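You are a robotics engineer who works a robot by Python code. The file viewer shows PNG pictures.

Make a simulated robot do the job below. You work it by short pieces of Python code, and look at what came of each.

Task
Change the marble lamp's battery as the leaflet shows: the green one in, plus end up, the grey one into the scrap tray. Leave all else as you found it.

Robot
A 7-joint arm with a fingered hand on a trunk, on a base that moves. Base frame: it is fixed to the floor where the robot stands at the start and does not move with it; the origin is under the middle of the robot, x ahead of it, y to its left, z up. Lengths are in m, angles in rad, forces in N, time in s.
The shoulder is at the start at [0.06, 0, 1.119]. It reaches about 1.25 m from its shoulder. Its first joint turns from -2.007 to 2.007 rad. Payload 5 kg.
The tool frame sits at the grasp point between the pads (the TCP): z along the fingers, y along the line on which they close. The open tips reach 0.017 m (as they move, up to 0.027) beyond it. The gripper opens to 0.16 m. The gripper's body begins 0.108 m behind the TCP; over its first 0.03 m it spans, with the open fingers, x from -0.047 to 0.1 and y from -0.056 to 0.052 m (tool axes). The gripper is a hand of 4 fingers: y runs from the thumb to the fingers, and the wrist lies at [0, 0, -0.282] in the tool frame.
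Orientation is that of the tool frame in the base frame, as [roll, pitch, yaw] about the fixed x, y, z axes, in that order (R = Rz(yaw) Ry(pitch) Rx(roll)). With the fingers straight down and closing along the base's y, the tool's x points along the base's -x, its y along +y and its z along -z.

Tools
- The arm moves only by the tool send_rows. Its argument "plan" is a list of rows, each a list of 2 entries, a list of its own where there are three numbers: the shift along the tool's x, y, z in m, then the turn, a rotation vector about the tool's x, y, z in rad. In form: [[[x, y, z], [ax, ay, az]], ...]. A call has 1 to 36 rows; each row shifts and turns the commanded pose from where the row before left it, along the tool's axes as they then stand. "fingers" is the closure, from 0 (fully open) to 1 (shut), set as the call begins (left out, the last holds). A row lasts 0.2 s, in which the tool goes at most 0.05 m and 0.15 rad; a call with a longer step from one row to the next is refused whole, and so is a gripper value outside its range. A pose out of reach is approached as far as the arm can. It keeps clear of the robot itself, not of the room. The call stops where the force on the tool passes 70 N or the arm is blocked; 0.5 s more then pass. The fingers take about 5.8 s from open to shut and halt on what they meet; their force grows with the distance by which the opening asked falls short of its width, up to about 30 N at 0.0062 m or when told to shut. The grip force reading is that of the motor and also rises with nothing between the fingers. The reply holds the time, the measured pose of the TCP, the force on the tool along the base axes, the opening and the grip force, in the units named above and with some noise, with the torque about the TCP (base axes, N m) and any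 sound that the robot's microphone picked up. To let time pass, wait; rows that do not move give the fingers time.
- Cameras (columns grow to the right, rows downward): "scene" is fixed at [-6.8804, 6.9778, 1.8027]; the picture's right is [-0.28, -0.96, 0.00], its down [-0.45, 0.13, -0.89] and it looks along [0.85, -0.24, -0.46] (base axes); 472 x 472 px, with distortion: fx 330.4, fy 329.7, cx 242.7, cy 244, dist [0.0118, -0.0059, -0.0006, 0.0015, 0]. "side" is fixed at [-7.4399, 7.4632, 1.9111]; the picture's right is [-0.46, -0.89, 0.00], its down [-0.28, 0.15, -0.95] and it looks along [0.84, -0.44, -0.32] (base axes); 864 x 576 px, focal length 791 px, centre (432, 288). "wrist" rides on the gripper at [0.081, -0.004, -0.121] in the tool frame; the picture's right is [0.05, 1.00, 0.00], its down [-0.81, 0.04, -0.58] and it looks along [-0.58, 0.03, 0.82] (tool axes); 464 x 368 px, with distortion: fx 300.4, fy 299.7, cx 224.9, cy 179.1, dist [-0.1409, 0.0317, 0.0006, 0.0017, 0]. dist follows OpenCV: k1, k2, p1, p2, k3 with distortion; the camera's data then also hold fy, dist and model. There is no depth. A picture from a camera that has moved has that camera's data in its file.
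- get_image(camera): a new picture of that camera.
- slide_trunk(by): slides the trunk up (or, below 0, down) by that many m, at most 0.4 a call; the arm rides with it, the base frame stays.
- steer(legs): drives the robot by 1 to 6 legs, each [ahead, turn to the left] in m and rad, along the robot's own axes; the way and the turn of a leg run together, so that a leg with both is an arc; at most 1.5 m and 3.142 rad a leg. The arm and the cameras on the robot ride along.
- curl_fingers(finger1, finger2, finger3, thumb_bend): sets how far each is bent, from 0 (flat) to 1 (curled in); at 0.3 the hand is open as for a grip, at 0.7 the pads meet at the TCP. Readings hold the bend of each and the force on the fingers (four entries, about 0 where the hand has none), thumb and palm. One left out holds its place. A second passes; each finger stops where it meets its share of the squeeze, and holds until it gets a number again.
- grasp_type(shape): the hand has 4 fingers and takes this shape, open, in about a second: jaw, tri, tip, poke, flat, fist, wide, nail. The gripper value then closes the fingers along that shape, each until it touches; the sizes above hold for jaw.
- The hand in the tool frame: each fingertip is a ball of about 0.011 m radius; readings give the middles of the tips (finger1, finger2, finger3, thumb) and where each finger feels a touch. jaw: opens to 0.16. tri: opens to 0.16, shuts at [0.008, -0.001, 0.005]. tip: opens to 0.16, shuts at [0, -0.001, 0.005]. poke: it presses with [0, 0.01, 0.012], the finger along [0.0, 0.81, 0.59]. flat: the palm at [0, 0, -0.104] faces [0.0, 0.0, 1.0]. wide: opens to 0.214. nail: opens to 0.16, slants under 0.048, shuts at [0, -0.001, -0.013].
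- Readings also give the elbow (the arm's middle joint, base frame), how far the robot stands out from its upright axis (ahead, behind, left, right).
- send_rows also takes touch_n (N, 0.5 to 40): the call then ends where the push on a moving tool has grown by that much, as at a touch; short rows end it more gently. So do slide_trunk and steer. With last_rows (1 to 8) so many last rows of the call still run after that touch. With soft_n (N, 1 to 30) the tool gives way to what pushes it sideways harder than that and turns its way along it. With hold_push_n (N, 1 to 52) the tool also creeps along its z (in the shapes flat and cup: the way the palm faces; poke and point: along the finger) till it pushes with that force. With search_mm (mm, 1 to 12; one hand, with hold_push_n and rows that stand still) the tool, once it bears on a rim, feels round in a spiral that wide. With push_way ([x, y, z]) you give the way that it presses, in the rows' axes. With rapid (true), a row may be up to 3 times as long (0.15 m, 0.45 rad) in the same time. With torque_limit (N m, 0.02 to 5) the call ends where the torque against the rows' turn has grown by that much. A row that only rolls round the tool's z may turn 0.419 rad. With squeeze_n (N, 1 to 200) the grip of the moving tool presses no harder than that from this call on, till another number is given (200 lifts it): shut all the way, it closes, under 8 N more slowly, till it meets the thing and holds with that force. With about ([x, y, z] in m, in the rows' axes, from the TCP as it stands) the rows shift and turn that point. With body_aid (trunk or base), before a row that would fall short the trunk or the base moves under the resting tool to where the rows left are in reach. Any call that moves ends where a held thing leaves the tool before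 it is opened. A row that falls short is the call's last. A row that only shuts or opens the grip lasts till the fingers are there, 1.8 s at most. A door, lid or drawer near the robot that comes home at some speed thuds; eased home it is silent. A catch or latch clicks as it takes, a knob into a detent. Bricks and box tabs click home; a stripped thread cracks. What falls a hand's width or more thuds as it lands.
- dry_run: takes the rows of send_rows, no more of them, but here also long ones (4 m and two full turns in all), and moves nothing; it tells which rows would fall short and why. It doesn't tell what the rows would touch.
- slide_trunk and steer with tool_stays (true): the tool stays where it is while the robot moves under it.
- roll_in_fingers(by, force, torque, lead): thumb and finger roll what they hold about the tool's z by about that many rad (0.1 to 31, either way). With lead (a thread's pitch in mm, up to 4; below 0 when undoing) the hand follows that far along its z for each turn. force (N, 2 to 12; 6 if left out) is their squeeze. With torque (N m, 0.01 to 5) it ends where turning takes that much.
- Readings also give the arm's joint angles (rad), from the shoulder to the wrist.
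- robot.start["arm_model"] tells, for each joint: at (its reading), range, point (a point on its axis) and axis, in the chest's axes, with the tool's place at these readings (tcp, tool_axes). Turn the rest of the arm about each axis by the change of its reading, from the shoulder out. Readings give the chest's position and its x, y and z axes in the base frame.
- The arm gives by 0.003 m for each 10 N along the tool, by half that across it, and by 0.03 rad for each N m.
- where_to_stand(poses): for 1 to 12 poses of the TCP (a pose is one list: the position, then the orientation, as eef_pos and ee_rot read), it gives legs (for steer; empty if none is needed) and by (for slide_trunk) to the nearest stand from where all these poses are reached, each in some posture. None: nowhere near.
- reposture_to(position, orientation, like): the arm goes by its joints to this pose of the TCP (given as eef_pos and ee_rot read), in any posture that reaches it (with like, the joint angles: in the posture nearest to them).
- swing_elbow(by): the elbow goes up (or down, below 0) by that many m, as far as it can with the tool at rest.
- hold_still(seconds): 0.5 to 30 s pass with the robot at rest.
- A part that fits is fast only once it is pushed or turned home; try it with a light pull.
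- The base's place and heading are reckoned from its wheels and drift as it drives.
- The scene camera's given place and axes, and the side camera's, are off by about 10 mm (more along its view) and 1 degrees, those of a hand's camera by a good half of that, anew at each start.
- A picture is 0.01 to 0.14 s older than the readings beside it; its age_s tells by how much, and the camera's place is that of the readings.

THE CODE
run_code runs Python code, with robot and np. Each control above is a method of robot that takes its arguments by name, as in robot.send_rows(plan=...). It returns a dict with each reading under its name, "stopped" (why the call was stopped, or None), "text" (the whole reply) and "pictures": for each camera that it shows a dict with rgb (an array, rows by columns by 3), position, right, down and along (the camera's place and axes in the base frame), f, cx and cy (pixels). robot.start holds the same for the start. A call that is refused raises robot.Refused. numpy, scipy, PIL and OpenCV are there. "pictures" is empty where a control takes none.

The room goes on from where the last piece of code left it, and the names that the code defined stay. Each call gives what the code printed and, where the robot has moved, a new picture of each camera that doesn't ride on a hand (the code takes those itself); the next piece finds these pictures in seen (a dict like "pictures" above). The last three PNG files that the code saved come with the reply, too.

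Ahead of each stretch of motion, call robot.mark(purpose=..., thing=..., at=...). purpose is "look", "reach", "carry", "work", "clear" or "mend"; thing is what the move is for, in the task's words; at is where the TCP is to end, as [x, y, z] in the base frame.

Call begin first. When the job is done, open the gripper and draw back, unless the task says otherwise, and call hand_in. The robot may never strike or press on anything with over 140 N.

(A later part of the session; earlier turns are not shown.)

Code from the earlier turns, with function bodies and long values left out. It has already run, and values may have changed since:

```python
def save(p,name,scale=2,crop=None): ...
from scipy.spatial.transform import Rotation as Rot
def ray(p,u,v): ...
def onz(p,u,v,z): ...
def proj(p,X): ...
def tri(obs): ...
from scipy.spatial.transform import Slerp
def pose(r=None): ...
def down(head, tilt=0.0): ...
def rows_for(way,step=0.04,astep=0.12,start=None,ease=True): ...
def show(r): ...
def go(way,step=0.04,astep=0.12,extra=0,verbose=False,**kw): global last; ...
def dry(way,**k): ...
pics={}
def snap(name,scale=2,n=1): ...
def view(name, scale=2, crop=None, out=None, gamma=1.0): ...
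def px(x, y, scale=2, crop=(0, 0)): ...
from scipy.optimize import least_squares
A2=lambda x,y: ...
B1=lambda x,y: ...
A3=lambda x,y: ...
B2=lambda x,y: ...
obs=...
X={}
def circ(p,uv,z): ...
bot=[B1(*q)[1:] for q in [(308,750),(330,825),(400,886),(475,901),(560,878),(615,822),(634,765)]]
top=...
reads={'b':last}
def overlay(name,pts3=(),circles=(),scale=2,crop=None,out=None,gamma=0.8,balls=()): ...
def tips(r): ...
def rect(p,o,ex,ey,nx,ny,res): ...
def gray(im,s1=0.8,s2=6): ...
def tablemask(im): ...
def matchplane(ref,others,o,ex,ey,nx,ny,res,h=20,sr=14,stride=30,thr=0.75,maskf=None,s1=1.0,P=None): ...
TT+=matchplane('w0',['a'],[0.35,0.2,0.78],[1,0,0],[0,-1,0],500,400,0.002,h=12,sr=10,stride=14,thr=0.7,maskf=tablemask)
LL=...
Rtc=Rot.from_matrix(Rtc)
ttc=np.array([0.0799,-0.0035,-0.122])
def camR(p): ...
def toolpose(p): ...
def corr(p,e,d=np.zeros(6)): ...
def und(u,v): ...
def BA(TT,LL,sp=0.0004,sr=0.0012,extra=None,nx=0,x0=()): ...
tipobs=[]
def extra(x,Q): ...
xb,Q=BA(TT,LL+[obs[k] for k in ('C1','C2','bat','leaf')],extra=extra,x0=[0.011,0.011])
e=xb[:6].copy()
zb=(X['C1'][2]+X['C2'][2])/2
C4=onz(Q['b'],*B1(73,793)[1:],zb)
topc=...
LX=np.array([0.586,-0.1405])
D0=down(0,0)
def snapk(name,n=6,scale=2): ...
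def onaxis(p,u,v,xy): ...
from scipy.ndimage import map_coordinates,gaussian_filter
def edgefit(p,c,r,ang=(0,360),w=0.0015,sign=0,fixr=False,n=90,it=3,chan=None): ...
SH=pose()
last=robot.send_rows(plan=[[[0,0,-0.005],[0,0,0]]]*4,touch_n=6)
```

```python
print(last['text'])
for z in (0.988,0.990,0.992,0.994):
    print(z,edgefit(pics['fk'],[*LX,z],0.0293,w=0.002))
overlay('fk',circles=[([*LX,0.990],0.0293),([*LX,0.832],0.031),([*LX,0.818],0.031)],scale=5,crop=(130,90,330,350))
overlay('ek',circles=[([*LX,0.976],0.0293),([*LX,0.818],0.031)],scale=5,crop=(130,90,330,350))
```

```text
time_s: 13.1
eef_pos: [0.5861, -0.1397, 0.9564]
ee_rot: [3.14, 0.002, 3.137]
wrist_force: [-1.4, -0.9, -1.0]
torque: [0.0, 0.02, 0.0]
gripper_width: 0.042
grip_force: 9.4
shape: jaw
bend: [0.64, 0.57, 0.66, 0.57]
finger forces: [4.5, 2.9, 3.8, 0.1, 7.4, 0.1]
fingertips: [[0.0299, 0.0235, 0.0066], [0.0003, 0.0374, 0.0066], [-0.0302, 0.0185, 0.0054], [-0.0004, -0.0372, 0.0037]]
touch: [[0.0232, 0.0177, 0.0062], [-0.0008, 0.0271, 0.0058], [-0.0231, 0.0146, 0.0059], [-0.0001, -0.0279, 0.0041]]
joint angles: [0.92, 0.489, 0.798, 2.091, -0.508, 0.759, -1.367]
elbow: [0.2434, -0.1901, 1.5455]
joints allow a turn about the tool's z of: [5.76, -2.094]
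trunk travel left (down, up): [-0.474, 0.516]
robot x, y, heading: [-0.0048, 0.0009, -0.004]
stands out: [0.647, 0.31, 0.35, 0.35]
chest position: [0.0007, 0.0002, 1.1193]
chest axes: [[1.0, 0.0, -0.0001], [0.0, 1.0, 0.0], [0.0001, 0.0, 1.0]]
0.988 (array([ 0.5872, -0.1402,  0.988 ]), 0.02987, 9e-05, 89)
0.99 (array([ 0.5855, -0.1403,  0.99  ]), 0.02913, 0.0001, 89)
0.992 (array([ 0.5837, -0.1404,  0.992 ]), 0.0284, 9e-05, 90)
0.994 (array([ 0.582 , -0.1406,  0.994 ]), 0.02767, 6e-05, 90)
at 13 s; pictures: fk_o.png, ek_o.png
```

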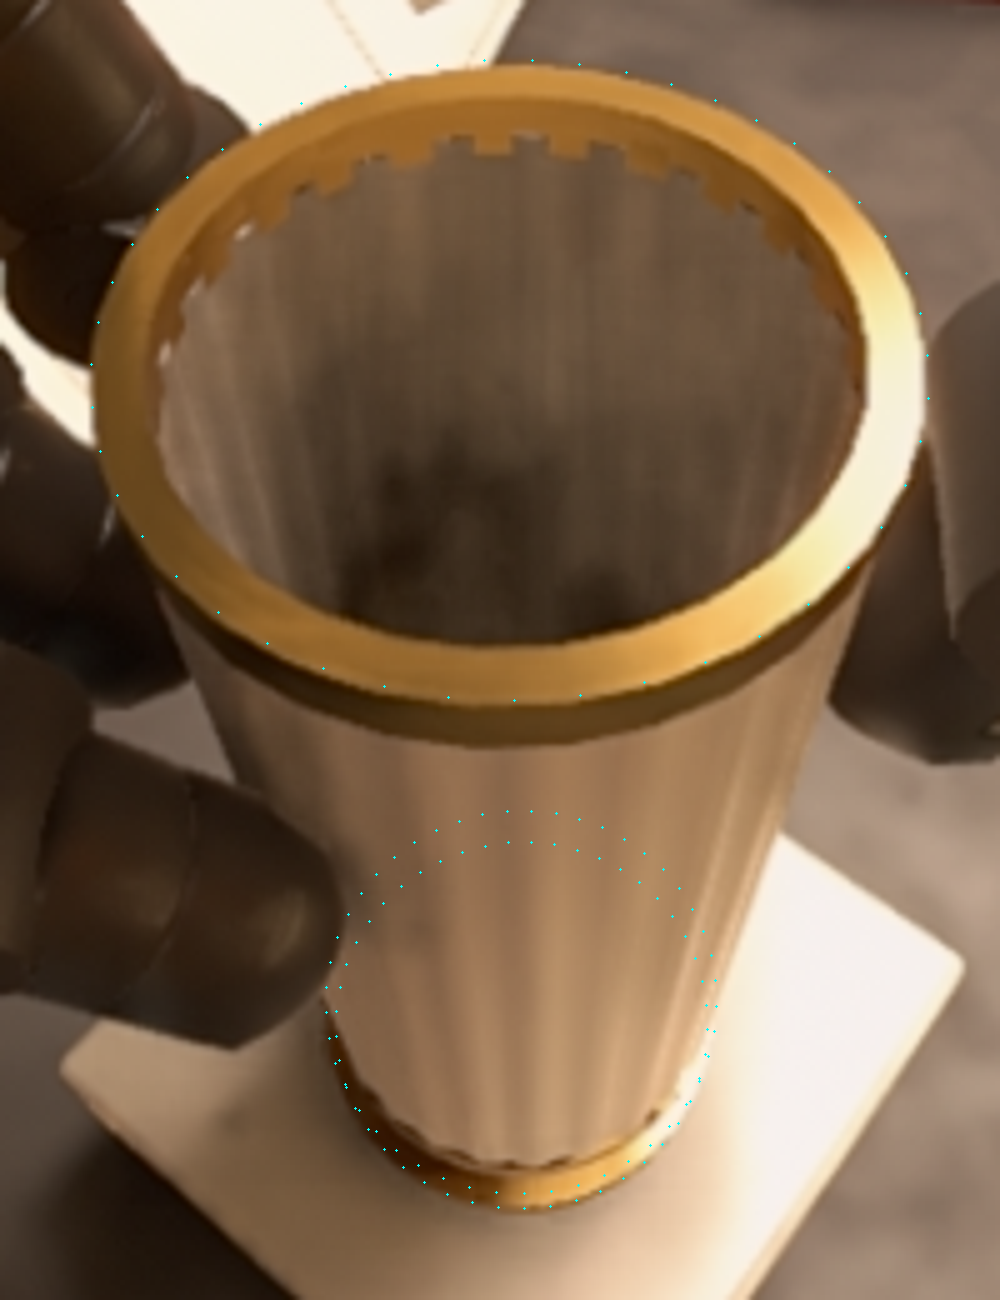

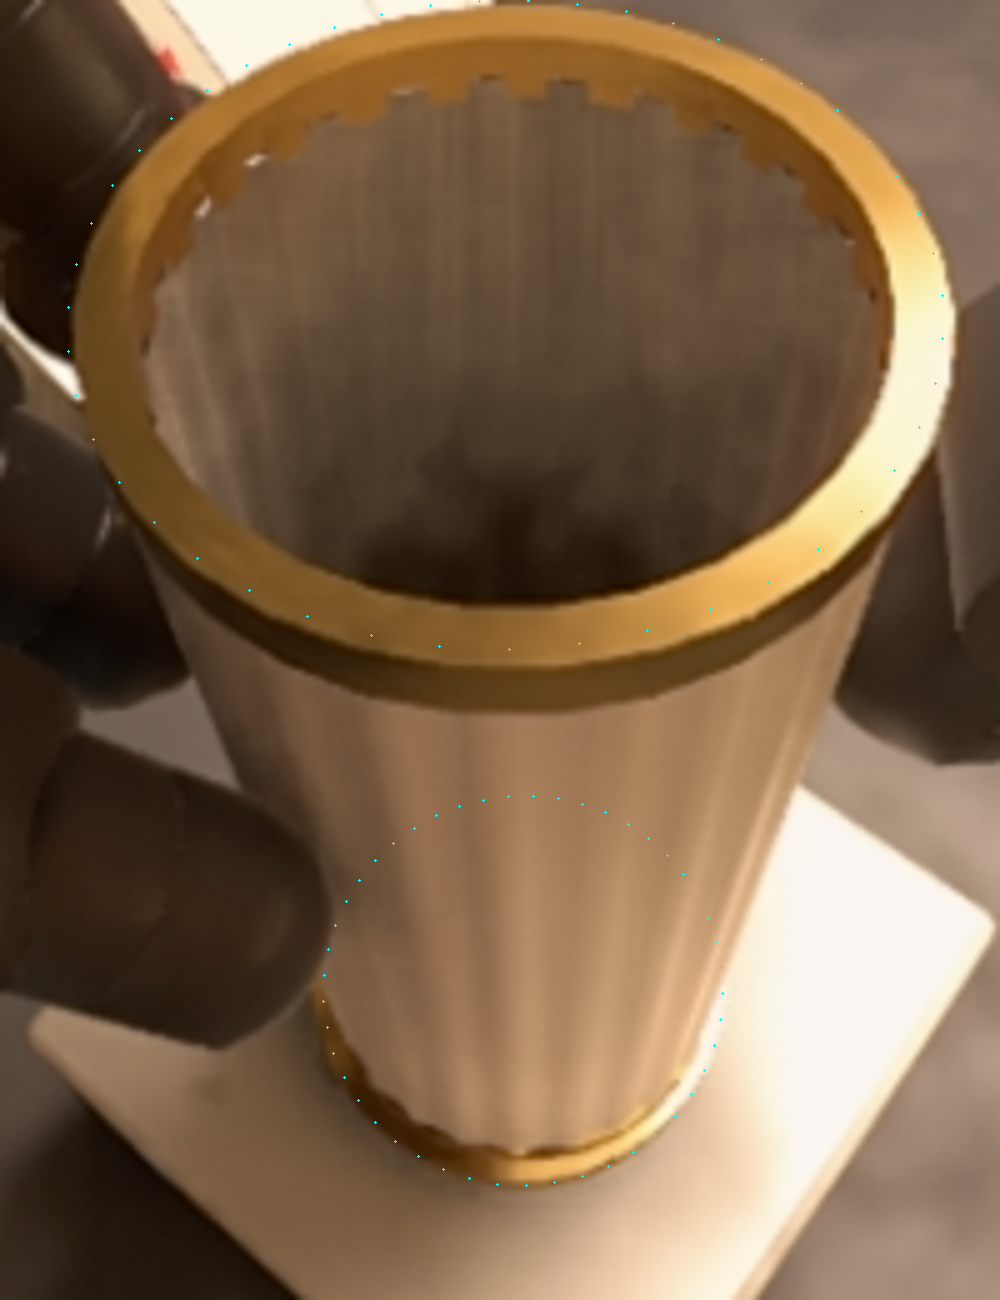

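```python
def smooth(pts,R=None,vmax=0.03,v0=0.01,v1=0.008,acc=0.007,rad=0.04):
    # polyline from the present TCP with rounded corners, eased at both ends
    p,Rn=pose();R=R or D0;P=[p]+[np.array(q,float) for q in pts];C=[P[0]]
    rad=np.broadcast_to(rad,(max(len(P)-2,1),))
    for i in range(1,len(P)-1):
        u,v=P[i-1]-P[i],P[i+1]-P[i];lu,lv=np.linalg.norm(u),np.linalg.norm(v)
        A,B=P[i]+u/lu*min(rad[i-1],lu*(0.5 if i>1 else 1)),P[i]+v/lv*min(rad[i-1],lv*(0.5 if i<len(P)-2 else 1))
        C+=[(1-t)**2*A+2*t*(1-t)*P[i]+t*t*B for t in np.linspace(0,1,15)]
    C=np.array(C+[P[-1]]);S=np.r_[0,np.cumsum(np.linalg.norm(np.diff(C,axis=0),axis=1))]
    for n in range(1,200):
        k=np.arange(n);v=np.minimum(np.minimum(v0+acc*k,v1+acc*k[::-1]),vmax)
        if v.sum()>=S[-1]: break
    ss=np.cumsum(v)/v.sum()*S[-1];sl=Slerp([0,1],Rot.concatenate([Rn,R]))
    return [([np.interp(s_,S,C[:,j]) for j in range(3)],sl(min(1,s_/S[-1]))) for s_ in ss]
SP=np.array([0.585,0.035])
print(proj(Q['b'],[[*SP,0.78]]))
way=smooth([[0.5855,-0.1403,1.095],[*SP,1.075],[*SP,0.918]],vmax=0.03,v0=0.008,acc=0.004,rad=[0.035,0.07])
print(len(way));dry(way,step=0.05)
robot.mark(purpose='carry',thing='lamp shade',at=[*SP,0.897])
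go(way,step=0.05,fingers=1.0,squeeze_n=13,verbose=True)
snapk('g');
```

```text
[[335.0019 121.2505]]
20
every row is in reach
fingertips at the last pose, as now bent (base frame): [[0.555, 0.058, 0.912], [0.585, 0.072, 0.912], [0.615, 0.053, 0.911], [0.585, -0.003, 0.913]]
time_s: 17.6
eef_pos: [0.5865, 0.0355, 0.9172]
ee_rot: [3.139, -0.004, -3.14]
wrist_force: [0.1, 0.2, -0.2]
torque: [0.0, 0.02, -0.03]
gripper_width: 0.0417
grip_force: 13.3
shape: jaw
bend: [0.64, 0.57, 0.66, 0.57]
finger forces: [5.1, 4.0, 4.8, 0.0, 10.9, 0.0]
fingertips: [[0.0299, 0.0235, 0.0066], [0.0003, 0.0374, 0.0066], [-0.0302, 0.0185, 0.0054], [0.0001, -0.0365, 0.0044]]
touch: [[0.0231, 0.0171, 0.0058], [-0.0008, 0.0291, 0.0062], [-0.0231, 0.0138, 0.006], [-0.0001, -0.0264, 0.0037]]
joint angles: [0.578, 0.531, 0.773, 2.152, -0.588, 0.682, -0.972]
elbow: [0.3095, -0.1262, 1.5318]
joints allow a turn about the tool's z of: [5.585, -2.443]
trunk travel left (down, up): [-0.474, 0.516]
robot x, y, heading: [-0.0048, 0.0009, -0.004]
stands out: [0.655, 0.31, 0.35, 0.35]
chest position: [0.0008, 0.0003, 1.1198]
chest axes: [[1.0, 0.0, -0.0002], [0.0, 1.0, -0.0001], [0.0002, 0.0001, 1.0]]
at 18 s; pictures: scene, side, g.png
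```

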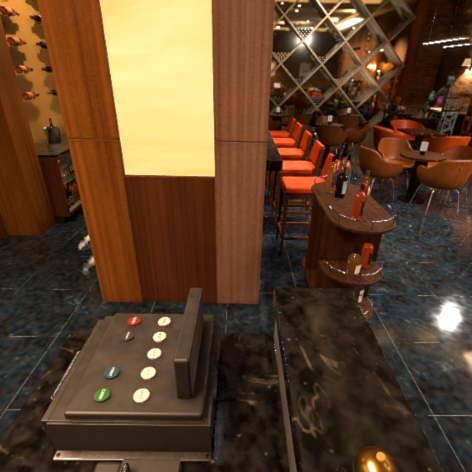

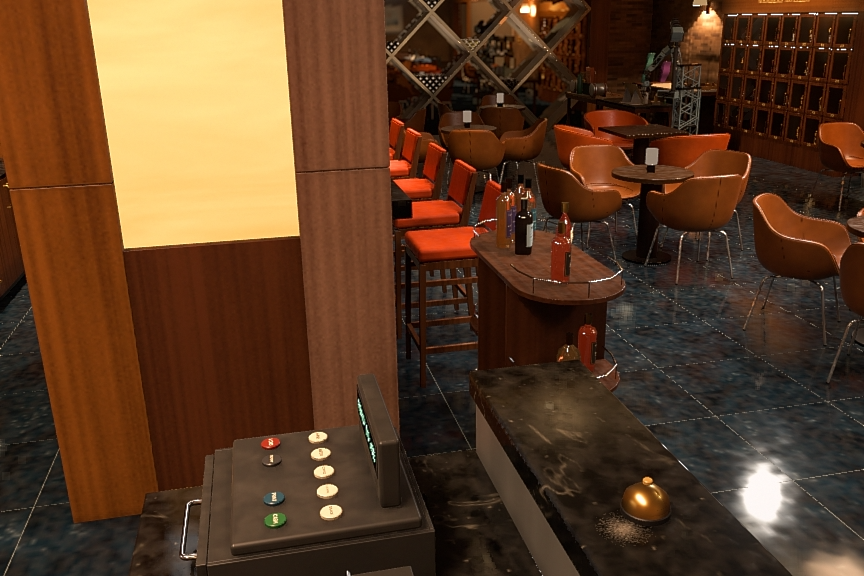

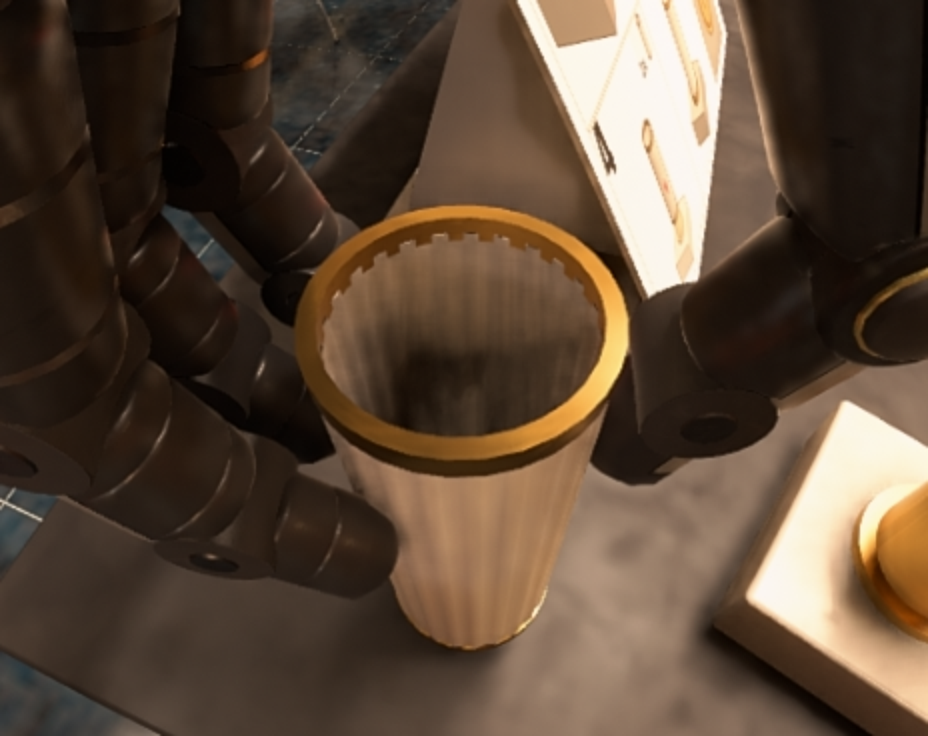

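```python
def dz(d,step,**kw):
    global last
    n=int(np.ceil(abs(d)/step-1e-9));v=pose()[1].inv().apply([0,0,d/n]).tolist()
    vb=kw.pop('verbose',False);ex=kw.pop('extra',0)
    last=robot.send_rows(plan=[[v,[0,0,0]]]*n+[[[0,0,0],[0,0,0]]]*ex,**kw)
    print(last['text']) if vb else show(last)
    return last
dz(-0.028,0.003,touch_n=2.0,verbose=True)
snapk('h');
```

```text
time_s: 20.0
eef_pos: [0.5846, 0.0341, 0.8955]
ee_rot: [3.139, -0.002, -3.14]
wrist_force: [-0.8, 0.1, 0.1]
torque: [0.03, -0.02, 0.01]
gripper_width: 0.0418
grip_force: 12.7
shape: jaw
bend: [0.64, 0.57, 0.66, 0.57]
finger forces: [5.4, 4.0, 5.0, 0.0, 11.7, 0.1]
fingertips: [[0.0299, 0.0235, 0.0066], [0.0003, 0.0374, 0.0066], [-0.0304, 0.0184, 0.0058], [0.0001, -0.0365, 0.0044]]
touch: [[0.0234, 0.0177, 0.0063], [-0.0004, 0.0283, 0.0054], [-0.0224, 0.0147, 0.0062], [0.0, -0.0284, 0.0028]]
joint angles: [0.545, 0.56, 0.733, 2.161, -0.627, 0.644, -0.941]
elbow: [0.3262, -0.125, 1.5251]
joints allow a turn about the tool's z of: [5.585, -2.443]
trunk travel left (down, up): [-0.474, 0.516]
robot x, y, heading: [-0.0048, 0.0009, -0.004]
stands out: [0.655, 0.31, 0.35, 0.35]
chest position: [0.0007, 0.0002, 1.1198]
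chest axes: [[1.0, 0.0, -0.0001], [0.0, 1.0, 0.0], [0.0001, 0.0, 1.0]]
stopped in row 9: the force on the tool changed by as much as was asked; the commanded pose now lies on the row's line, as far along as the tool got
at 20 s; pictures: scene, side, h.png
```

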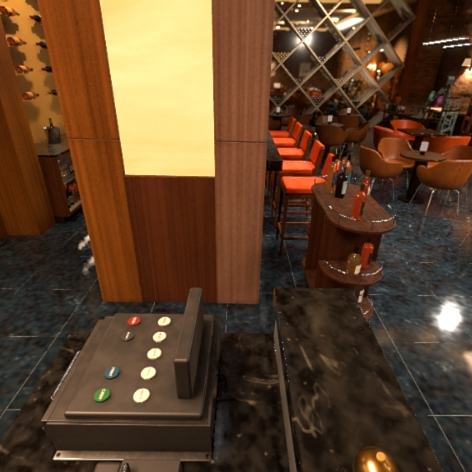

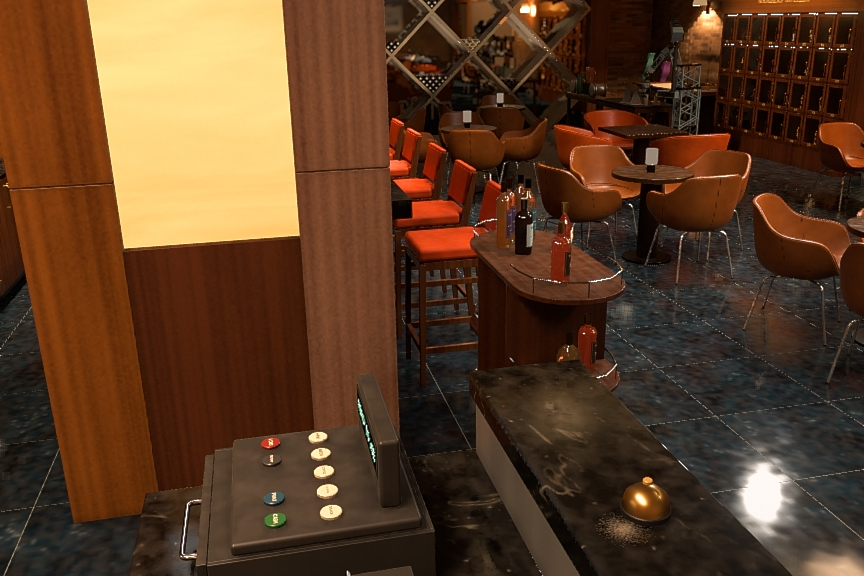

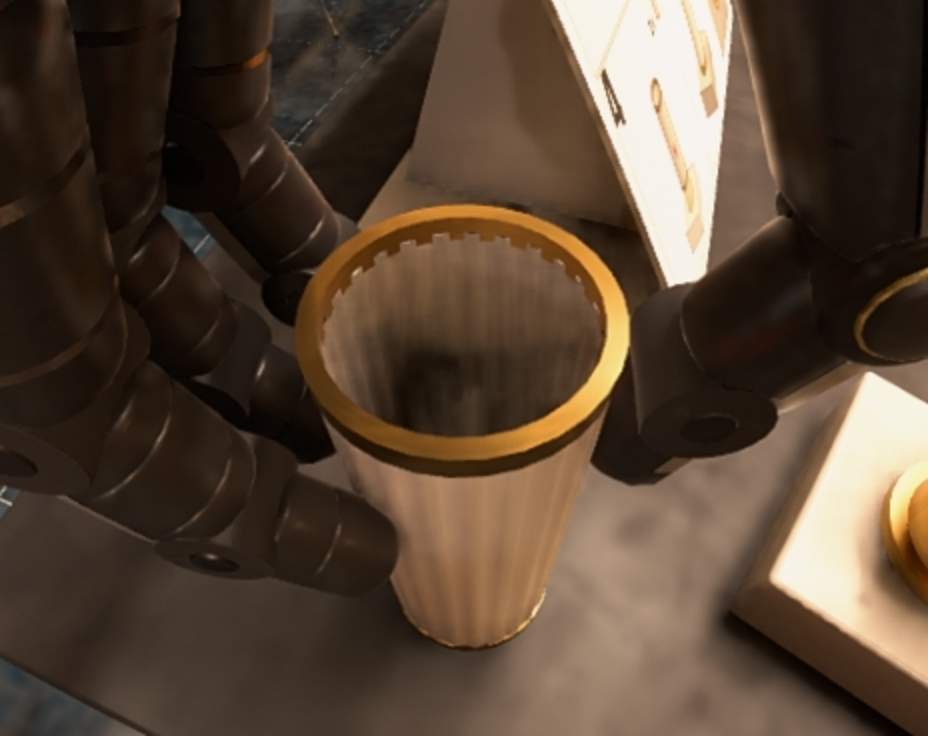

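```python
robot.mark(purpose='clear',thing='lamp shade',at=[*SP,0.97])
go([],extra=1,fingers=0.46)
snapk('i')
if last['gripper_width']>0.075:
    robot.mark(purpose='reach',thing='light unit',at=[0.5855,-0.1403,0.955])
    go(smooth([[0.585,0.0345,0.985],[0.5855,-0.1403,0.985],[0.5855,-0.1403,0.955]],rad=0.03,vmax=0.035),step=0.05)
    snapk('j')
    view('j',6,(140,190,340,368),'j1.png',0.8)
```

```text
{'stopped': None, 'time_s': 21.9, 'eef_pos': [0.5858, 0.0369, 0.8968], 'ee_rot': [3.139, -0.002, -3.14], 'wrist_force': [0.4, 0.5, -0.4], 'torque': [0.03, 0.01, 0.0], 'gripper_width': 0.0885, 'grip_force': 0.1, 'finger forces': [0.1, 0.0, 0.0, 0.0, 0.0, 0.1], 'joint angles': [0.541, 0.56, 0.731, 2.159, -0.628, 0.646, -0.939]}
{'stopped': None, 'time_s': 24.8, 'eef_pos': [0.5842, -0.1407, 0.9529], 'ee_rot': [3.137, -0.002, -3.138], 'wrist_force': [-0.1, -0.3, 0.0], 'torque': [-0.01, 0.01, -0.01], 'gripper_width': 0.0868, 'grip_force': 0.1, 'finger forces': [0.0, 0.0, 0.0, 0.0, 0.1, 0.0], 'joint angles': [0.927, 0.496, 0.805, 2.094, -0.517, 0.761, -1.368]}
at 25 s; pictures: scene, side, i.png, j.png, j1.png
```

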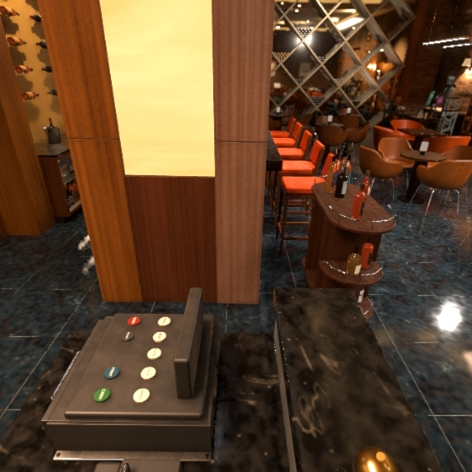

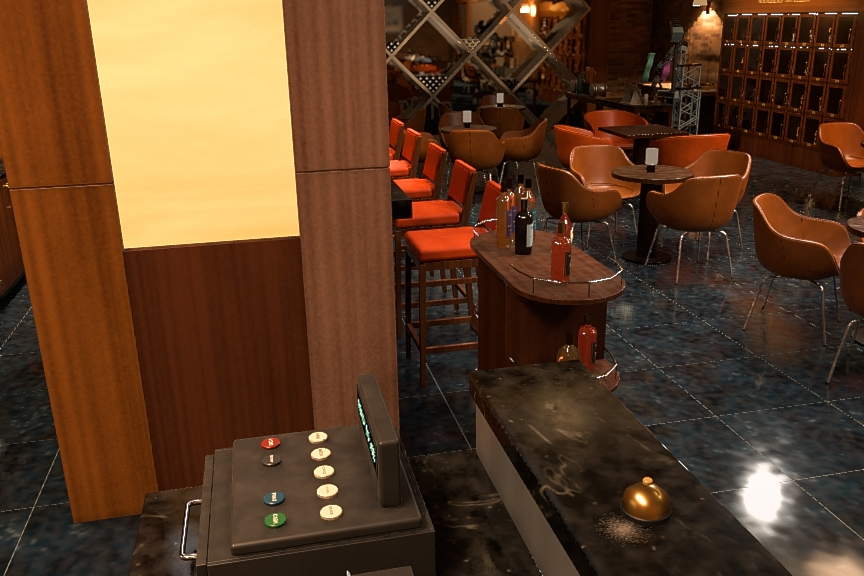

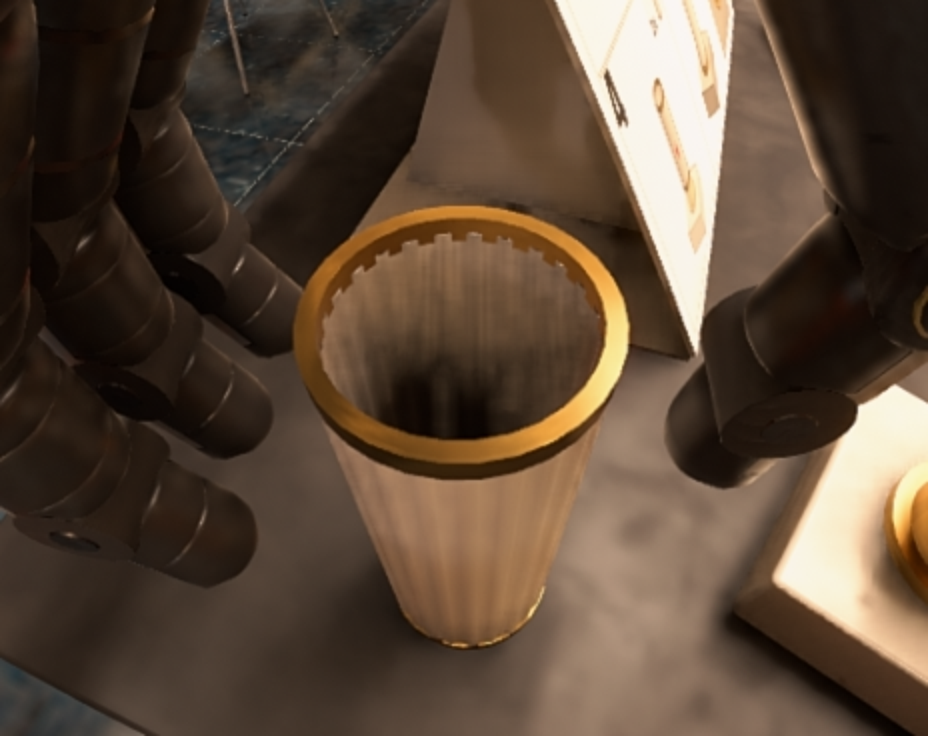

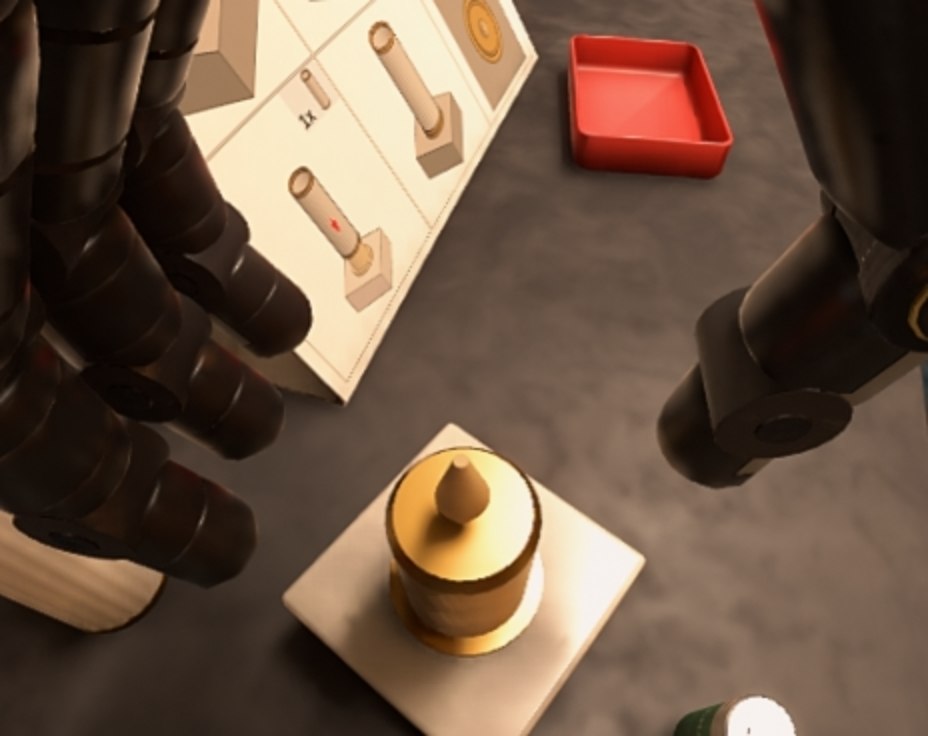

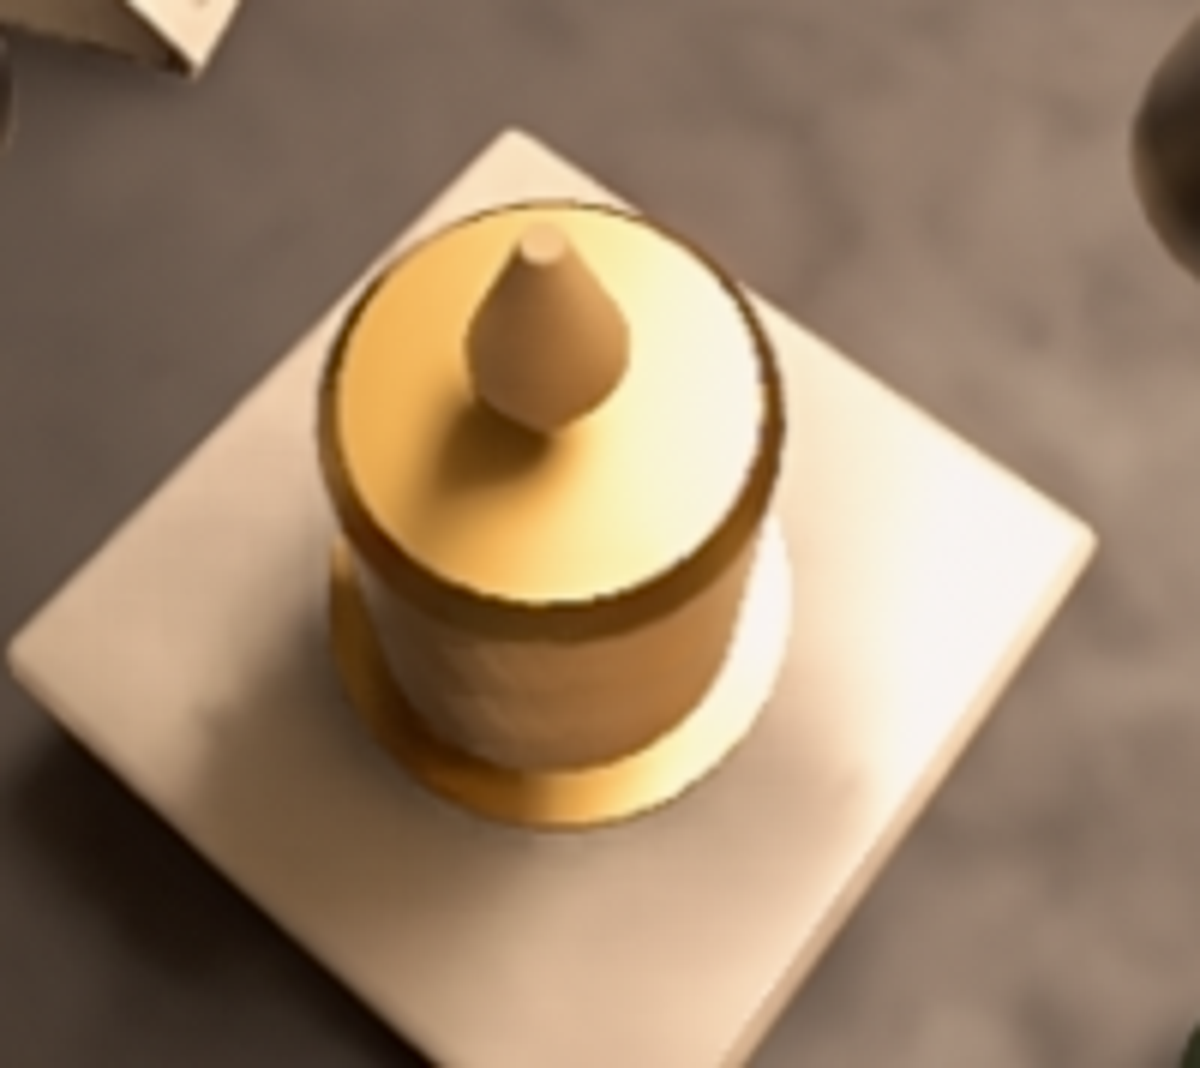

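```python
j=pics['jk'];J=lambda x,y:px(x,y,6,(140,190))
print(toolpose(pics['j'])[0])
fl=[J(*q) for q in [(329,610),(365,730),(450,802),(560,827),(680,795),(760,712),(792,600)]]
print('flange',circ(j,fl,0.825))
print('body',circ(j,[J(*q) for q in [(395,680),(460,748),(560,773),(660,742),(728,655)]],0.825))
tp=[J(*q) for q in [(338,410),(400,265),(550,206),(700,262),(765,400),(705,540),(550,603),(400,545)]]
for z in (0.89,0.895,0.90): print(z,circ(j,tp,z))
cs=[onz(j,*J(*q),0.818) for q in [(2,657),(514,122),(1102,537)]];print(cs,(cs[0]+cs[2])/2)
print(onaxis(j,*J(543,243),LX))
am=robot.start['arm_model']
def fk(r):
    q=np.array(r['joint angles'])-am['at'];p=np.array(am['tcp']);R=Rot.from_matrix(np.array(am['tool_axes']).T)
    for i in range(6,-1,-1):
        ax=np.array(am['axis'][i]);T=Rot.from_rotvec(ax/np.linalg.norm(ax)*q[i]);p=T.apply(p-am['point'][i])+am['point'][i];R=T*R
    return p+[0.0005,0,1.119],R
for n in 'bcdefghij':
    print(n,pose(reads[n])[0],toolpose(pics[n])[0],fk(reads[n])[0],(toolpose(pics[n])[1]*D0.inv()).as_rotvec(),(pose(reads[n])[1]*D0.inv()).as_rotvec())
```

```text
[ 0.5831 -0.1424  0.9537]
flange (array([ 0.5842, -0.1406,  0.0313]), np.float64(0.00014398251182570497))
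body (array([ 0.5844, -0.1402,  0.0247]), np.float64(5.196223251679595e-05))
0.89 (array([ 0.586 , -0.1405,  0.0222]), np.float64(6.988092034897093e-05))
0.895 (array([ 0.584 , -0.1407,  0.0216]), np.float64(6.790931292835736e-05))
0.9 (array([ 0.5819, -0.1409,  0.0209]), np.float64(6.593770550774577e-05))
[array([ 0.5712, -0.0645,  0.818 ]), array([ 0.6612, -0.1282,  0.818 ]), array([ 0.5968, -0.217 ,  0.818 ])] [ 0.584  -0.1407  0.818 ]
[ 0.586  -0.1403  0.9247]
b [ 0.4817 -0.1284  1.0776] [ 0.4819 -0.128   1.0775] [ 0.4818 -0.128   1.0787] [-0.0104 -0.0022  0.0028] [-0.0086 -0.      0.0006]
c [ 0.5778 -0.1379  1.0243] [ 0.5778 -0.138   1.0245] [ 0.5792 -0.138   1.0254] [0.0014 0.0021 0.0046] [0.0016 0.     0.0046]
d [ 0.5853 -0.14    0.9356] [ 0.5858 -0.1407  0.9362] [ 0.5863 -0.1402  0.9369] [ 0.0033  0.0003 -0.0051] [ 0.0016 -0.     -0.0046]
e [ 0.5851 -0.14    0.9357] [ 0.5855 -0.1408  0.9363] [ 0.5863 -0.1402  0.9369] [ 0.0029  0.     -0.0049] [ 0.0016 -0.     -0.0046]
f [ 0.5861 -0.1397  0.9564] [ 0.5857 -0.1407  0.9561] [ 0.5869 -0.1408  0.9567] [-0.0006 -0.0002 -0.0041] [ 0.0016 -0.002  -0.0046]
g [0.5865 0.0355 0.9172] [0.5852 0.0351 0.9177] [0.5856 0.0351 0.9169] [0.0022 0.003  0.002 ] [0.0026 0.004  0.0016]
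h [0.5846 0.0341 0.8955] [0.5844 0.0338 0.8956] [0.585  0.0349 0.8958] [0.0022 0.0023 0.0028] [0.0026 0.002  0.0016]
i [0.5858 0.0369 0.8968] [0.5851 0.0344 0.8952] [0.5857 0.0354 0.896 ] [0.0036 0.0027 0.0038] [0.0026 0.002  0.0016]
j [ 0.5842 -0.1407  0.9529] [ 0.5831 -0.1424  0.9537] [ 0.5846 -0.1412  0.9538] [0.0042 0.0049 0.0032] [0.0046 0.002  0.0036]
at 25 s; pictures: none, as the robot has not moved
```

```python
ns='bcdefghij'
bias=np.mean([(pose(reads[n])[0]+toolpose(pics[n])[0])/2-fk(reads[n])[0] for n in ns],0)
rb=np.array([[(pose(reads[n])[1]*fk(reads[n])[1].inv()).as_rotvec(),(toolpose(pics[n])[1]*fk(reads[n])[1].inv()).as_rotvec()] for n in ns]);print(bias,rb.mean(0),rb.std(0))
Rb=Rot.from_rotvec(rb.mean((0,1)))
rawpose=pose
def pose(r=None):
    p,R=fk(r or last);return p+bias,Rb*R
def camfk(name):
    t,Rt=pose(reads[name]);q=dict(pics[name]);q['position']=t+Rt.apply(ttc+e[:3]);q['right'],q['down'],q['along']=(Rt*Rot.from_rotvec(e[3:6])*Rtc).as_matrix().T;return q
def snapk(name,n=6,scale=2):
    snap(name,scale,n);reads[name]=last;pics[name+'k']=camfk(name);return pics[name+'k']
for n in ns: pics[n+'k']=camfk(n)
j=pics['jk'];print(circ(j,fl,0.825),circ(j,tp,0.895))
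print([edgefit(pics[n+'k'],[*LX,0.9755],0.0293,w=0.002) for n in 'bcd'])
LX=np.array([0.5855,-0.1402])
robot.mark(purpose='reach',thing='light unit',at=[*LX,0.868])
go(smooth([[*LX,0.93],[*LX,0.868]],vmax=0.02),step=0.05,fingers=0.55)
snapk('k');print(pose()[0])
print(edgefit(pics['kk'],[*LX,0.895],0.0216))
```

```text
[-0.0006 -0.0001 -0.0005] [[0.0007 0.0006 0.0002]
 [0.0006 0.0012 0.0008]] [[0.0011 0.0006 0.0009]
 [0.0016 0.0011 0.0004]]
(array([ 0.5853, -0.1396,  0.0312]), np.float64(0.00014395658504540024)) (array([ 0.5848, -0.1396,  0.0215]), np.float64(6.256918385764652e-05))
[(array([ 0.5854, -0.1409,  0.9755]), 0.02917, 0.0001, 90), (array([ 0.586 , -0.1395,  0.9755]), 0.02939, 0.0001, 90), (array([ 0.5862, -0.1393,  0.9755]), 0.02947, 9e-05, 88)]
{'stopped': None, 'time_s': 26.5, 'eef_pos': [0.5876, -0.1414, 0.8686], 'ee_rot': [3.14, 0.005, 3.135], 'wrist_force': [0.5, -0.3, -0.2], 'torque': [-0.03, 0.01, 0.0], 'gripper_width': 0.0713, 'grip_force': 0.1, 'finger forces': [0.1, 0.2, 0.1, 0.0, 0.1, 0.0], 'joint angles': [0.805, 0.616, 0.658, 2.121, -0.66, 0.613, -1.243]}
[ 0.5862 -0.142   0.8681]
(array([ 0.583 , -0.1403,  0.895 ]), 0.02121, 6e-05, 78)
at 26 s; pictures: scene, side, k.png
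```

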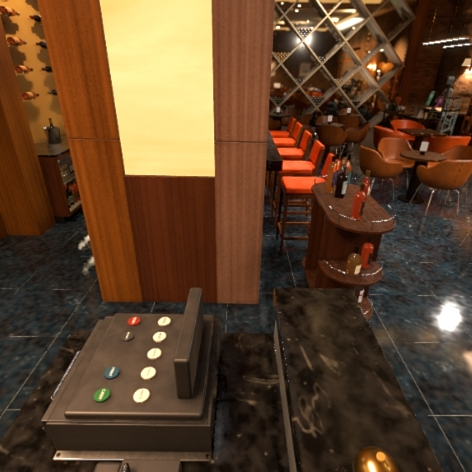

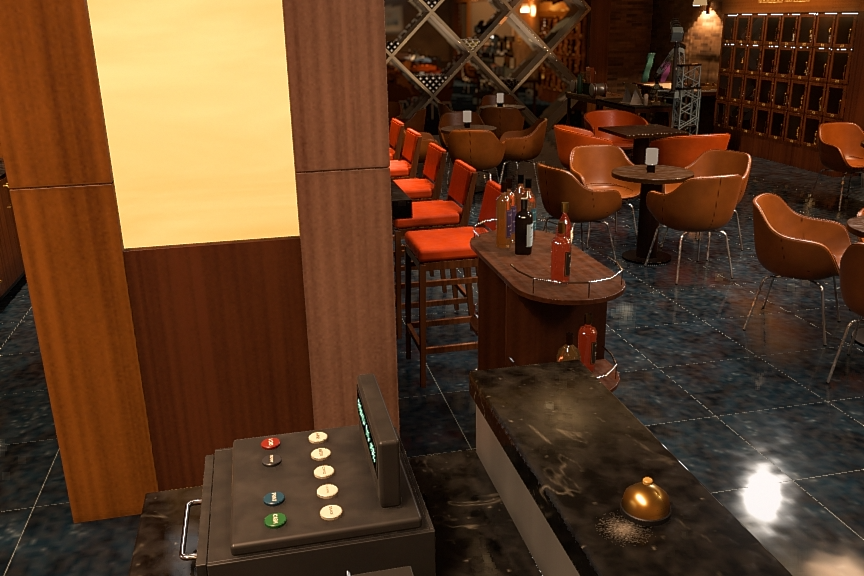

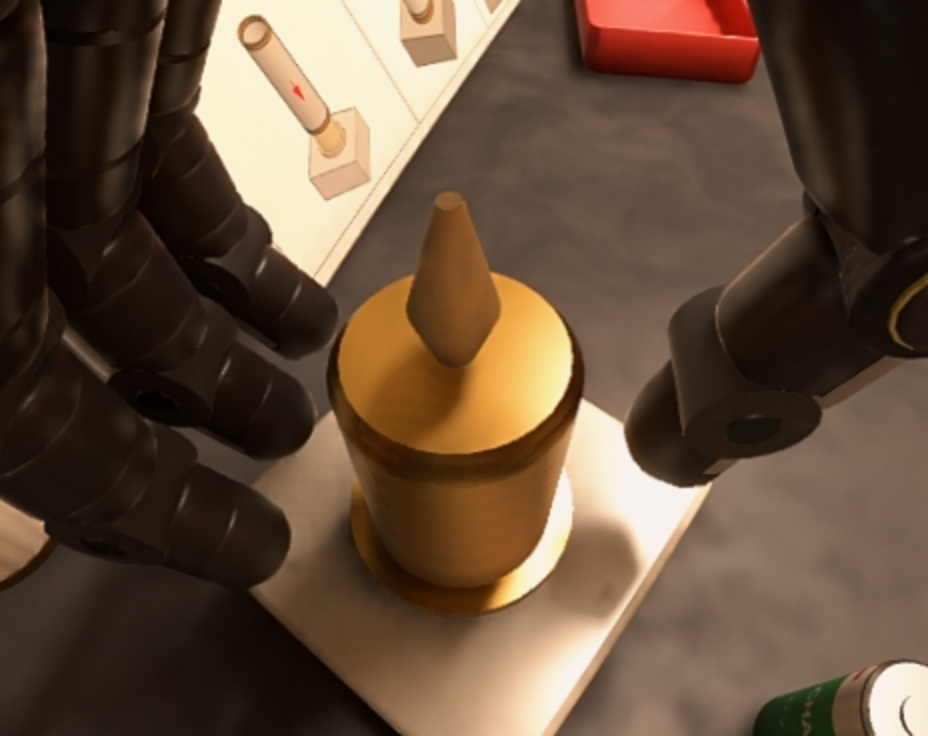

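```python
k=pics['kk']
for z in (0.891,0.893): print(edgefit(k,[*LX,z],0.0218),edgefit(pics['jk'],[*LX,z],0.0218))
print(edgefit(k,[*LX,0.825],0.031,ang=(90,270)))
go([([0.5852,-0.1405,0.868],pose()[1])],extra=1,fingers=1.0,squeeze_n=24,verbose=True)
if last['grip_force']<15: go([],extra=1,fingers=1.0,verbose=True)
snapk('l');print(pose()[0]);LU=pose()
```

```text
(array([ 0.586, -0.14 ,  0.891]), 0.02219, 7e-05, 78) (array([ 0.5869, -0.139 ,  0.891 ]), 0.02227, 0.00019, 87)
(array([ 0.5845, -0.1401,  0.893 ]), 0.0217, 7e-05, 78) (array([ 0.586, -0.139,  0.893]), 0.02204, 0.0002, 85)
(array([ 0.584 , -0.1402,  0.825 ]), 0.03106, 9e-05, 84)
time_s: 27.3
eef_pos: [0.5867, -0.141, 0.8688]
ee_rot: [3.141, 0.005, 3.134]
wrist_force: [-0.9, 0.2, -1.0]
torque: [0.0, 0.01, 0.0]
gripper_width: 0.0555
grip_force: 0.1
shape: jaw
bend: [0.56, 0.56, 0.56, 0.56]
finger forces: [0.0, 0.1, 0.1, 0.0, 0.1, 0.0]
fingertips: [[0.0295, 0.0388, 0.0068], [-0.0004, 0.0388, 0.0073], [-0.0293, 0.0377, 0.0057], [0.001, -0.041, 0.0042]]
joint angles: [0.805, 0.614, 0.658, 2.124, -0.66, 0.609, -1.241]
elbow: [0.3003, -0.2082, 1.5069]
joints allow a turn about the tool's z of: [5.76, -2.094]
trunk travel left (down, up): [-0.474, 0.516]
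robot x, y, heading: [-0.0048, 0.0009, -0.004]
stands out: [0.65, 0.31, 0.35, 0.35]
chest position: [-0.0008, 0.0006, 1.1193]
chest axes: [[1.0, 0.0, -0.0001], [0.0, 1.0, 0.0], [0.0001, 0.0, 1.0]]
time_s: 28.0
eef_pos: [0.5867, -0.1414, 0.8689]
ee_rot: [-3.134, 0.001, 3.133]
wrist_force: [0.5, -1.2, 0.5]
mean force: [-0.11, 0.27, 0.4]
torque: [0.02, -0.01, 0.01]
gripper_width: 0.039
grip_force: 0.1
shape: jaw
bend: [0.61, 0.57, 0.61, 0.6]
finger forces: [0.0, 1.1, 0.0, 0.0, 2.2, 0.0]
fingertips: [[0.03, 0.0284, 0.0057], [0.0004, 0.0348, 0.0061], [-0.0295, 0.0283, 0.0059], [-0.0004, -0.0325, 0.0047]]
touch: [-, [-0.0009, 0.0261, 0.0077], -, [0.0027, -0.0224, 0.0045]]
joint angles: [0.796, 0.613, 0.651, 2.122, -0.665, 0.613, -1.232]
elbow: [0.3007, -0.2049, 1.5083]
joints allow a turn about the tool's z of: [5.76, -2.094]
trunk travel left (down, up): [-0.474, 0.516]
robot x, y, heading: [-0.0048, 0.0009, -0.004]
stands out: [0.651, 0.31, 0.35, 0.35]
chest position: [-0.0008, 0.0007, 1.1193]
chest axes: [[1.0, -0.0001, -0.0001], [0.0001, 1.0, -0.0001], [0.0001, 0.0001, 1.0]]
[ 0.5861 -0.142   0.8681]
at 28 s; pictures: scene, side, l.png
```

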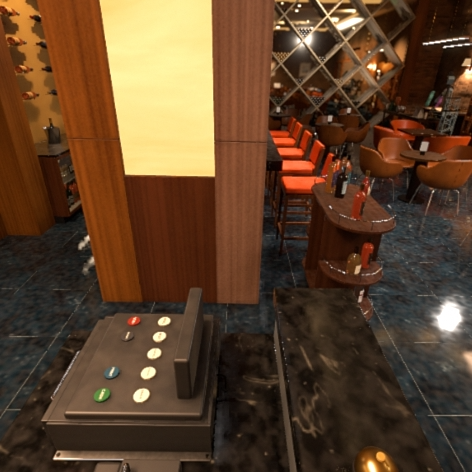

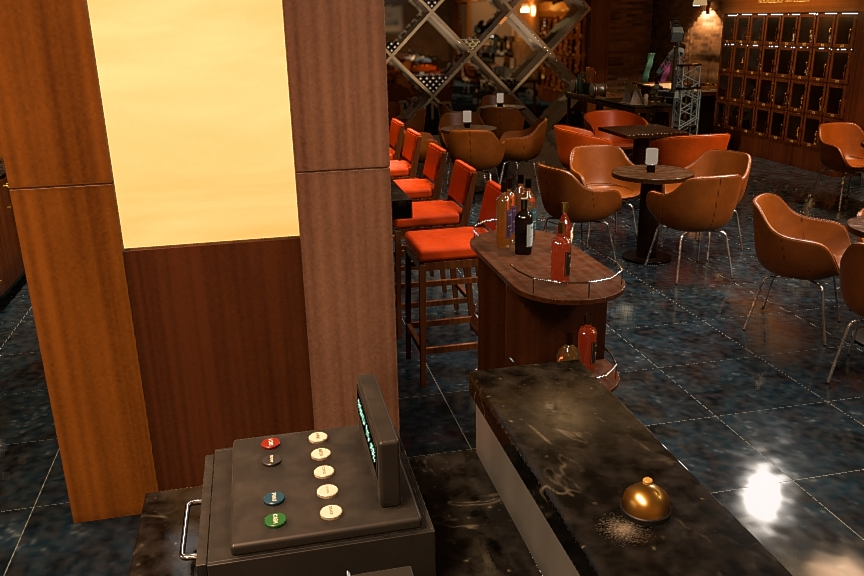

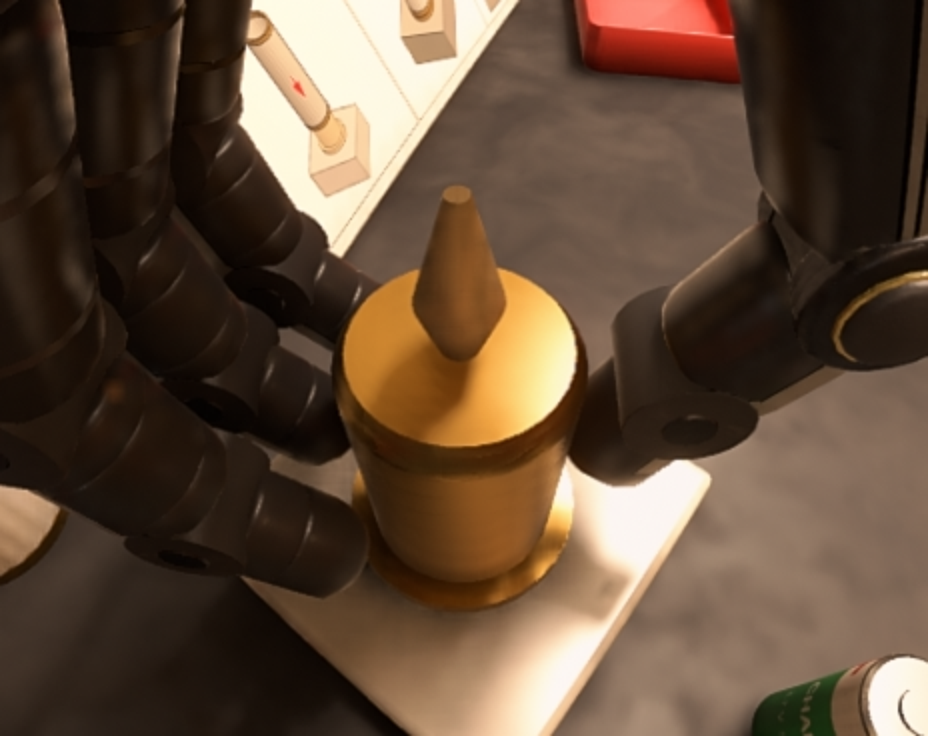

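```python
def fk(r):
    q=np.array(r['joint angles'])-am['at'];p=np.array(am['tcp']);R=Rot.from_matrix(np.array(am['tool_axes']).T)
    for i in range(6,-1,-1):
        ax=np.array(am['axis'][i]);T=Rot.from_rotvec(ax/np.linalg.norm(ax)*q[i]);p=T.apply(p-am['point'][i])+am['point'][i];R=T*R
    C=Rot.from_matrix(np.array(r['chest axes']).T)
    return C.apply(p)+r['chest position'],C*R
ns='bcdefghijkl'
db=np.array([(rawpose(reads[n])[0]+toolpose(pics[n])[0])/2-fk(reads[n])[0] for n in ns]);bias=db.mean(0);print(bias,db.std(0))
go([],extra=6,fingers=1.0,squeeze_n=24,verbose=True)
snapk('l');print(pose()[0]);LU=pose()
```

```text
[-0.0002 -0.0003 -0.0006] [0.0009 0.0005 0.0002]
time_s: 30.2
eef_pos: [0.5862, -0.1406, 0.8685]
ee_rot: [-3.136, 0.002, 3.134]
wrist_force: [-1.9, -1.8, 0.4]
mean force: [-0.76, 0.88, 0.22]
torque: [0.0, 0.02, -0.01]
gripper_width: 0.0279
grip_force: 16.7
shape: jaw
bend: [0.68, 0.59, 0.71, 0.6]
finger forces: [8.5, 5.4, 4.4, 0.1, 15.2, 0.1]
fingertips: [[0.0304, 0.013, 0.0064], [0.0005, 0.0329, 0.0061], [-0.0299, 0.0066, 0.0045], [-0.0006, -0.0322, 0.0039]]
touch: [[0.0233, 0.0104, 0.0072], [-0.0015, 0.0247, 0.0061], [-0.0216, 0.0055, 0.0046], [0.002, -0.0236, 0.0042]]
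joint angles: [0.794, 0.613, 0.653, 2.124, -0.665, 0.613, -1.232]
elbow: [0.2984, -0.2069, 1.5079]
joints allow a turn about the tool's z of: [5.76, -2.094]
trunk travel left (down, up): [-0.474, 0.516]
robot x, y, heading: [-0.0048, 0.0009, -0.004]
stands out: [0.651, 0.31, 0.35, 0.35]
chest position: [-0.0007, 0.0005, 1.1192]
chest axes: [[1.0, -0.0002, -0.0002], [0.0002, 1.0, 0.0002], [0.0002, -0.0002, 1.0]]
[ 0.5847 -0.1392  0.8679]
at 30 s; pictures: scene, side, l.png
```

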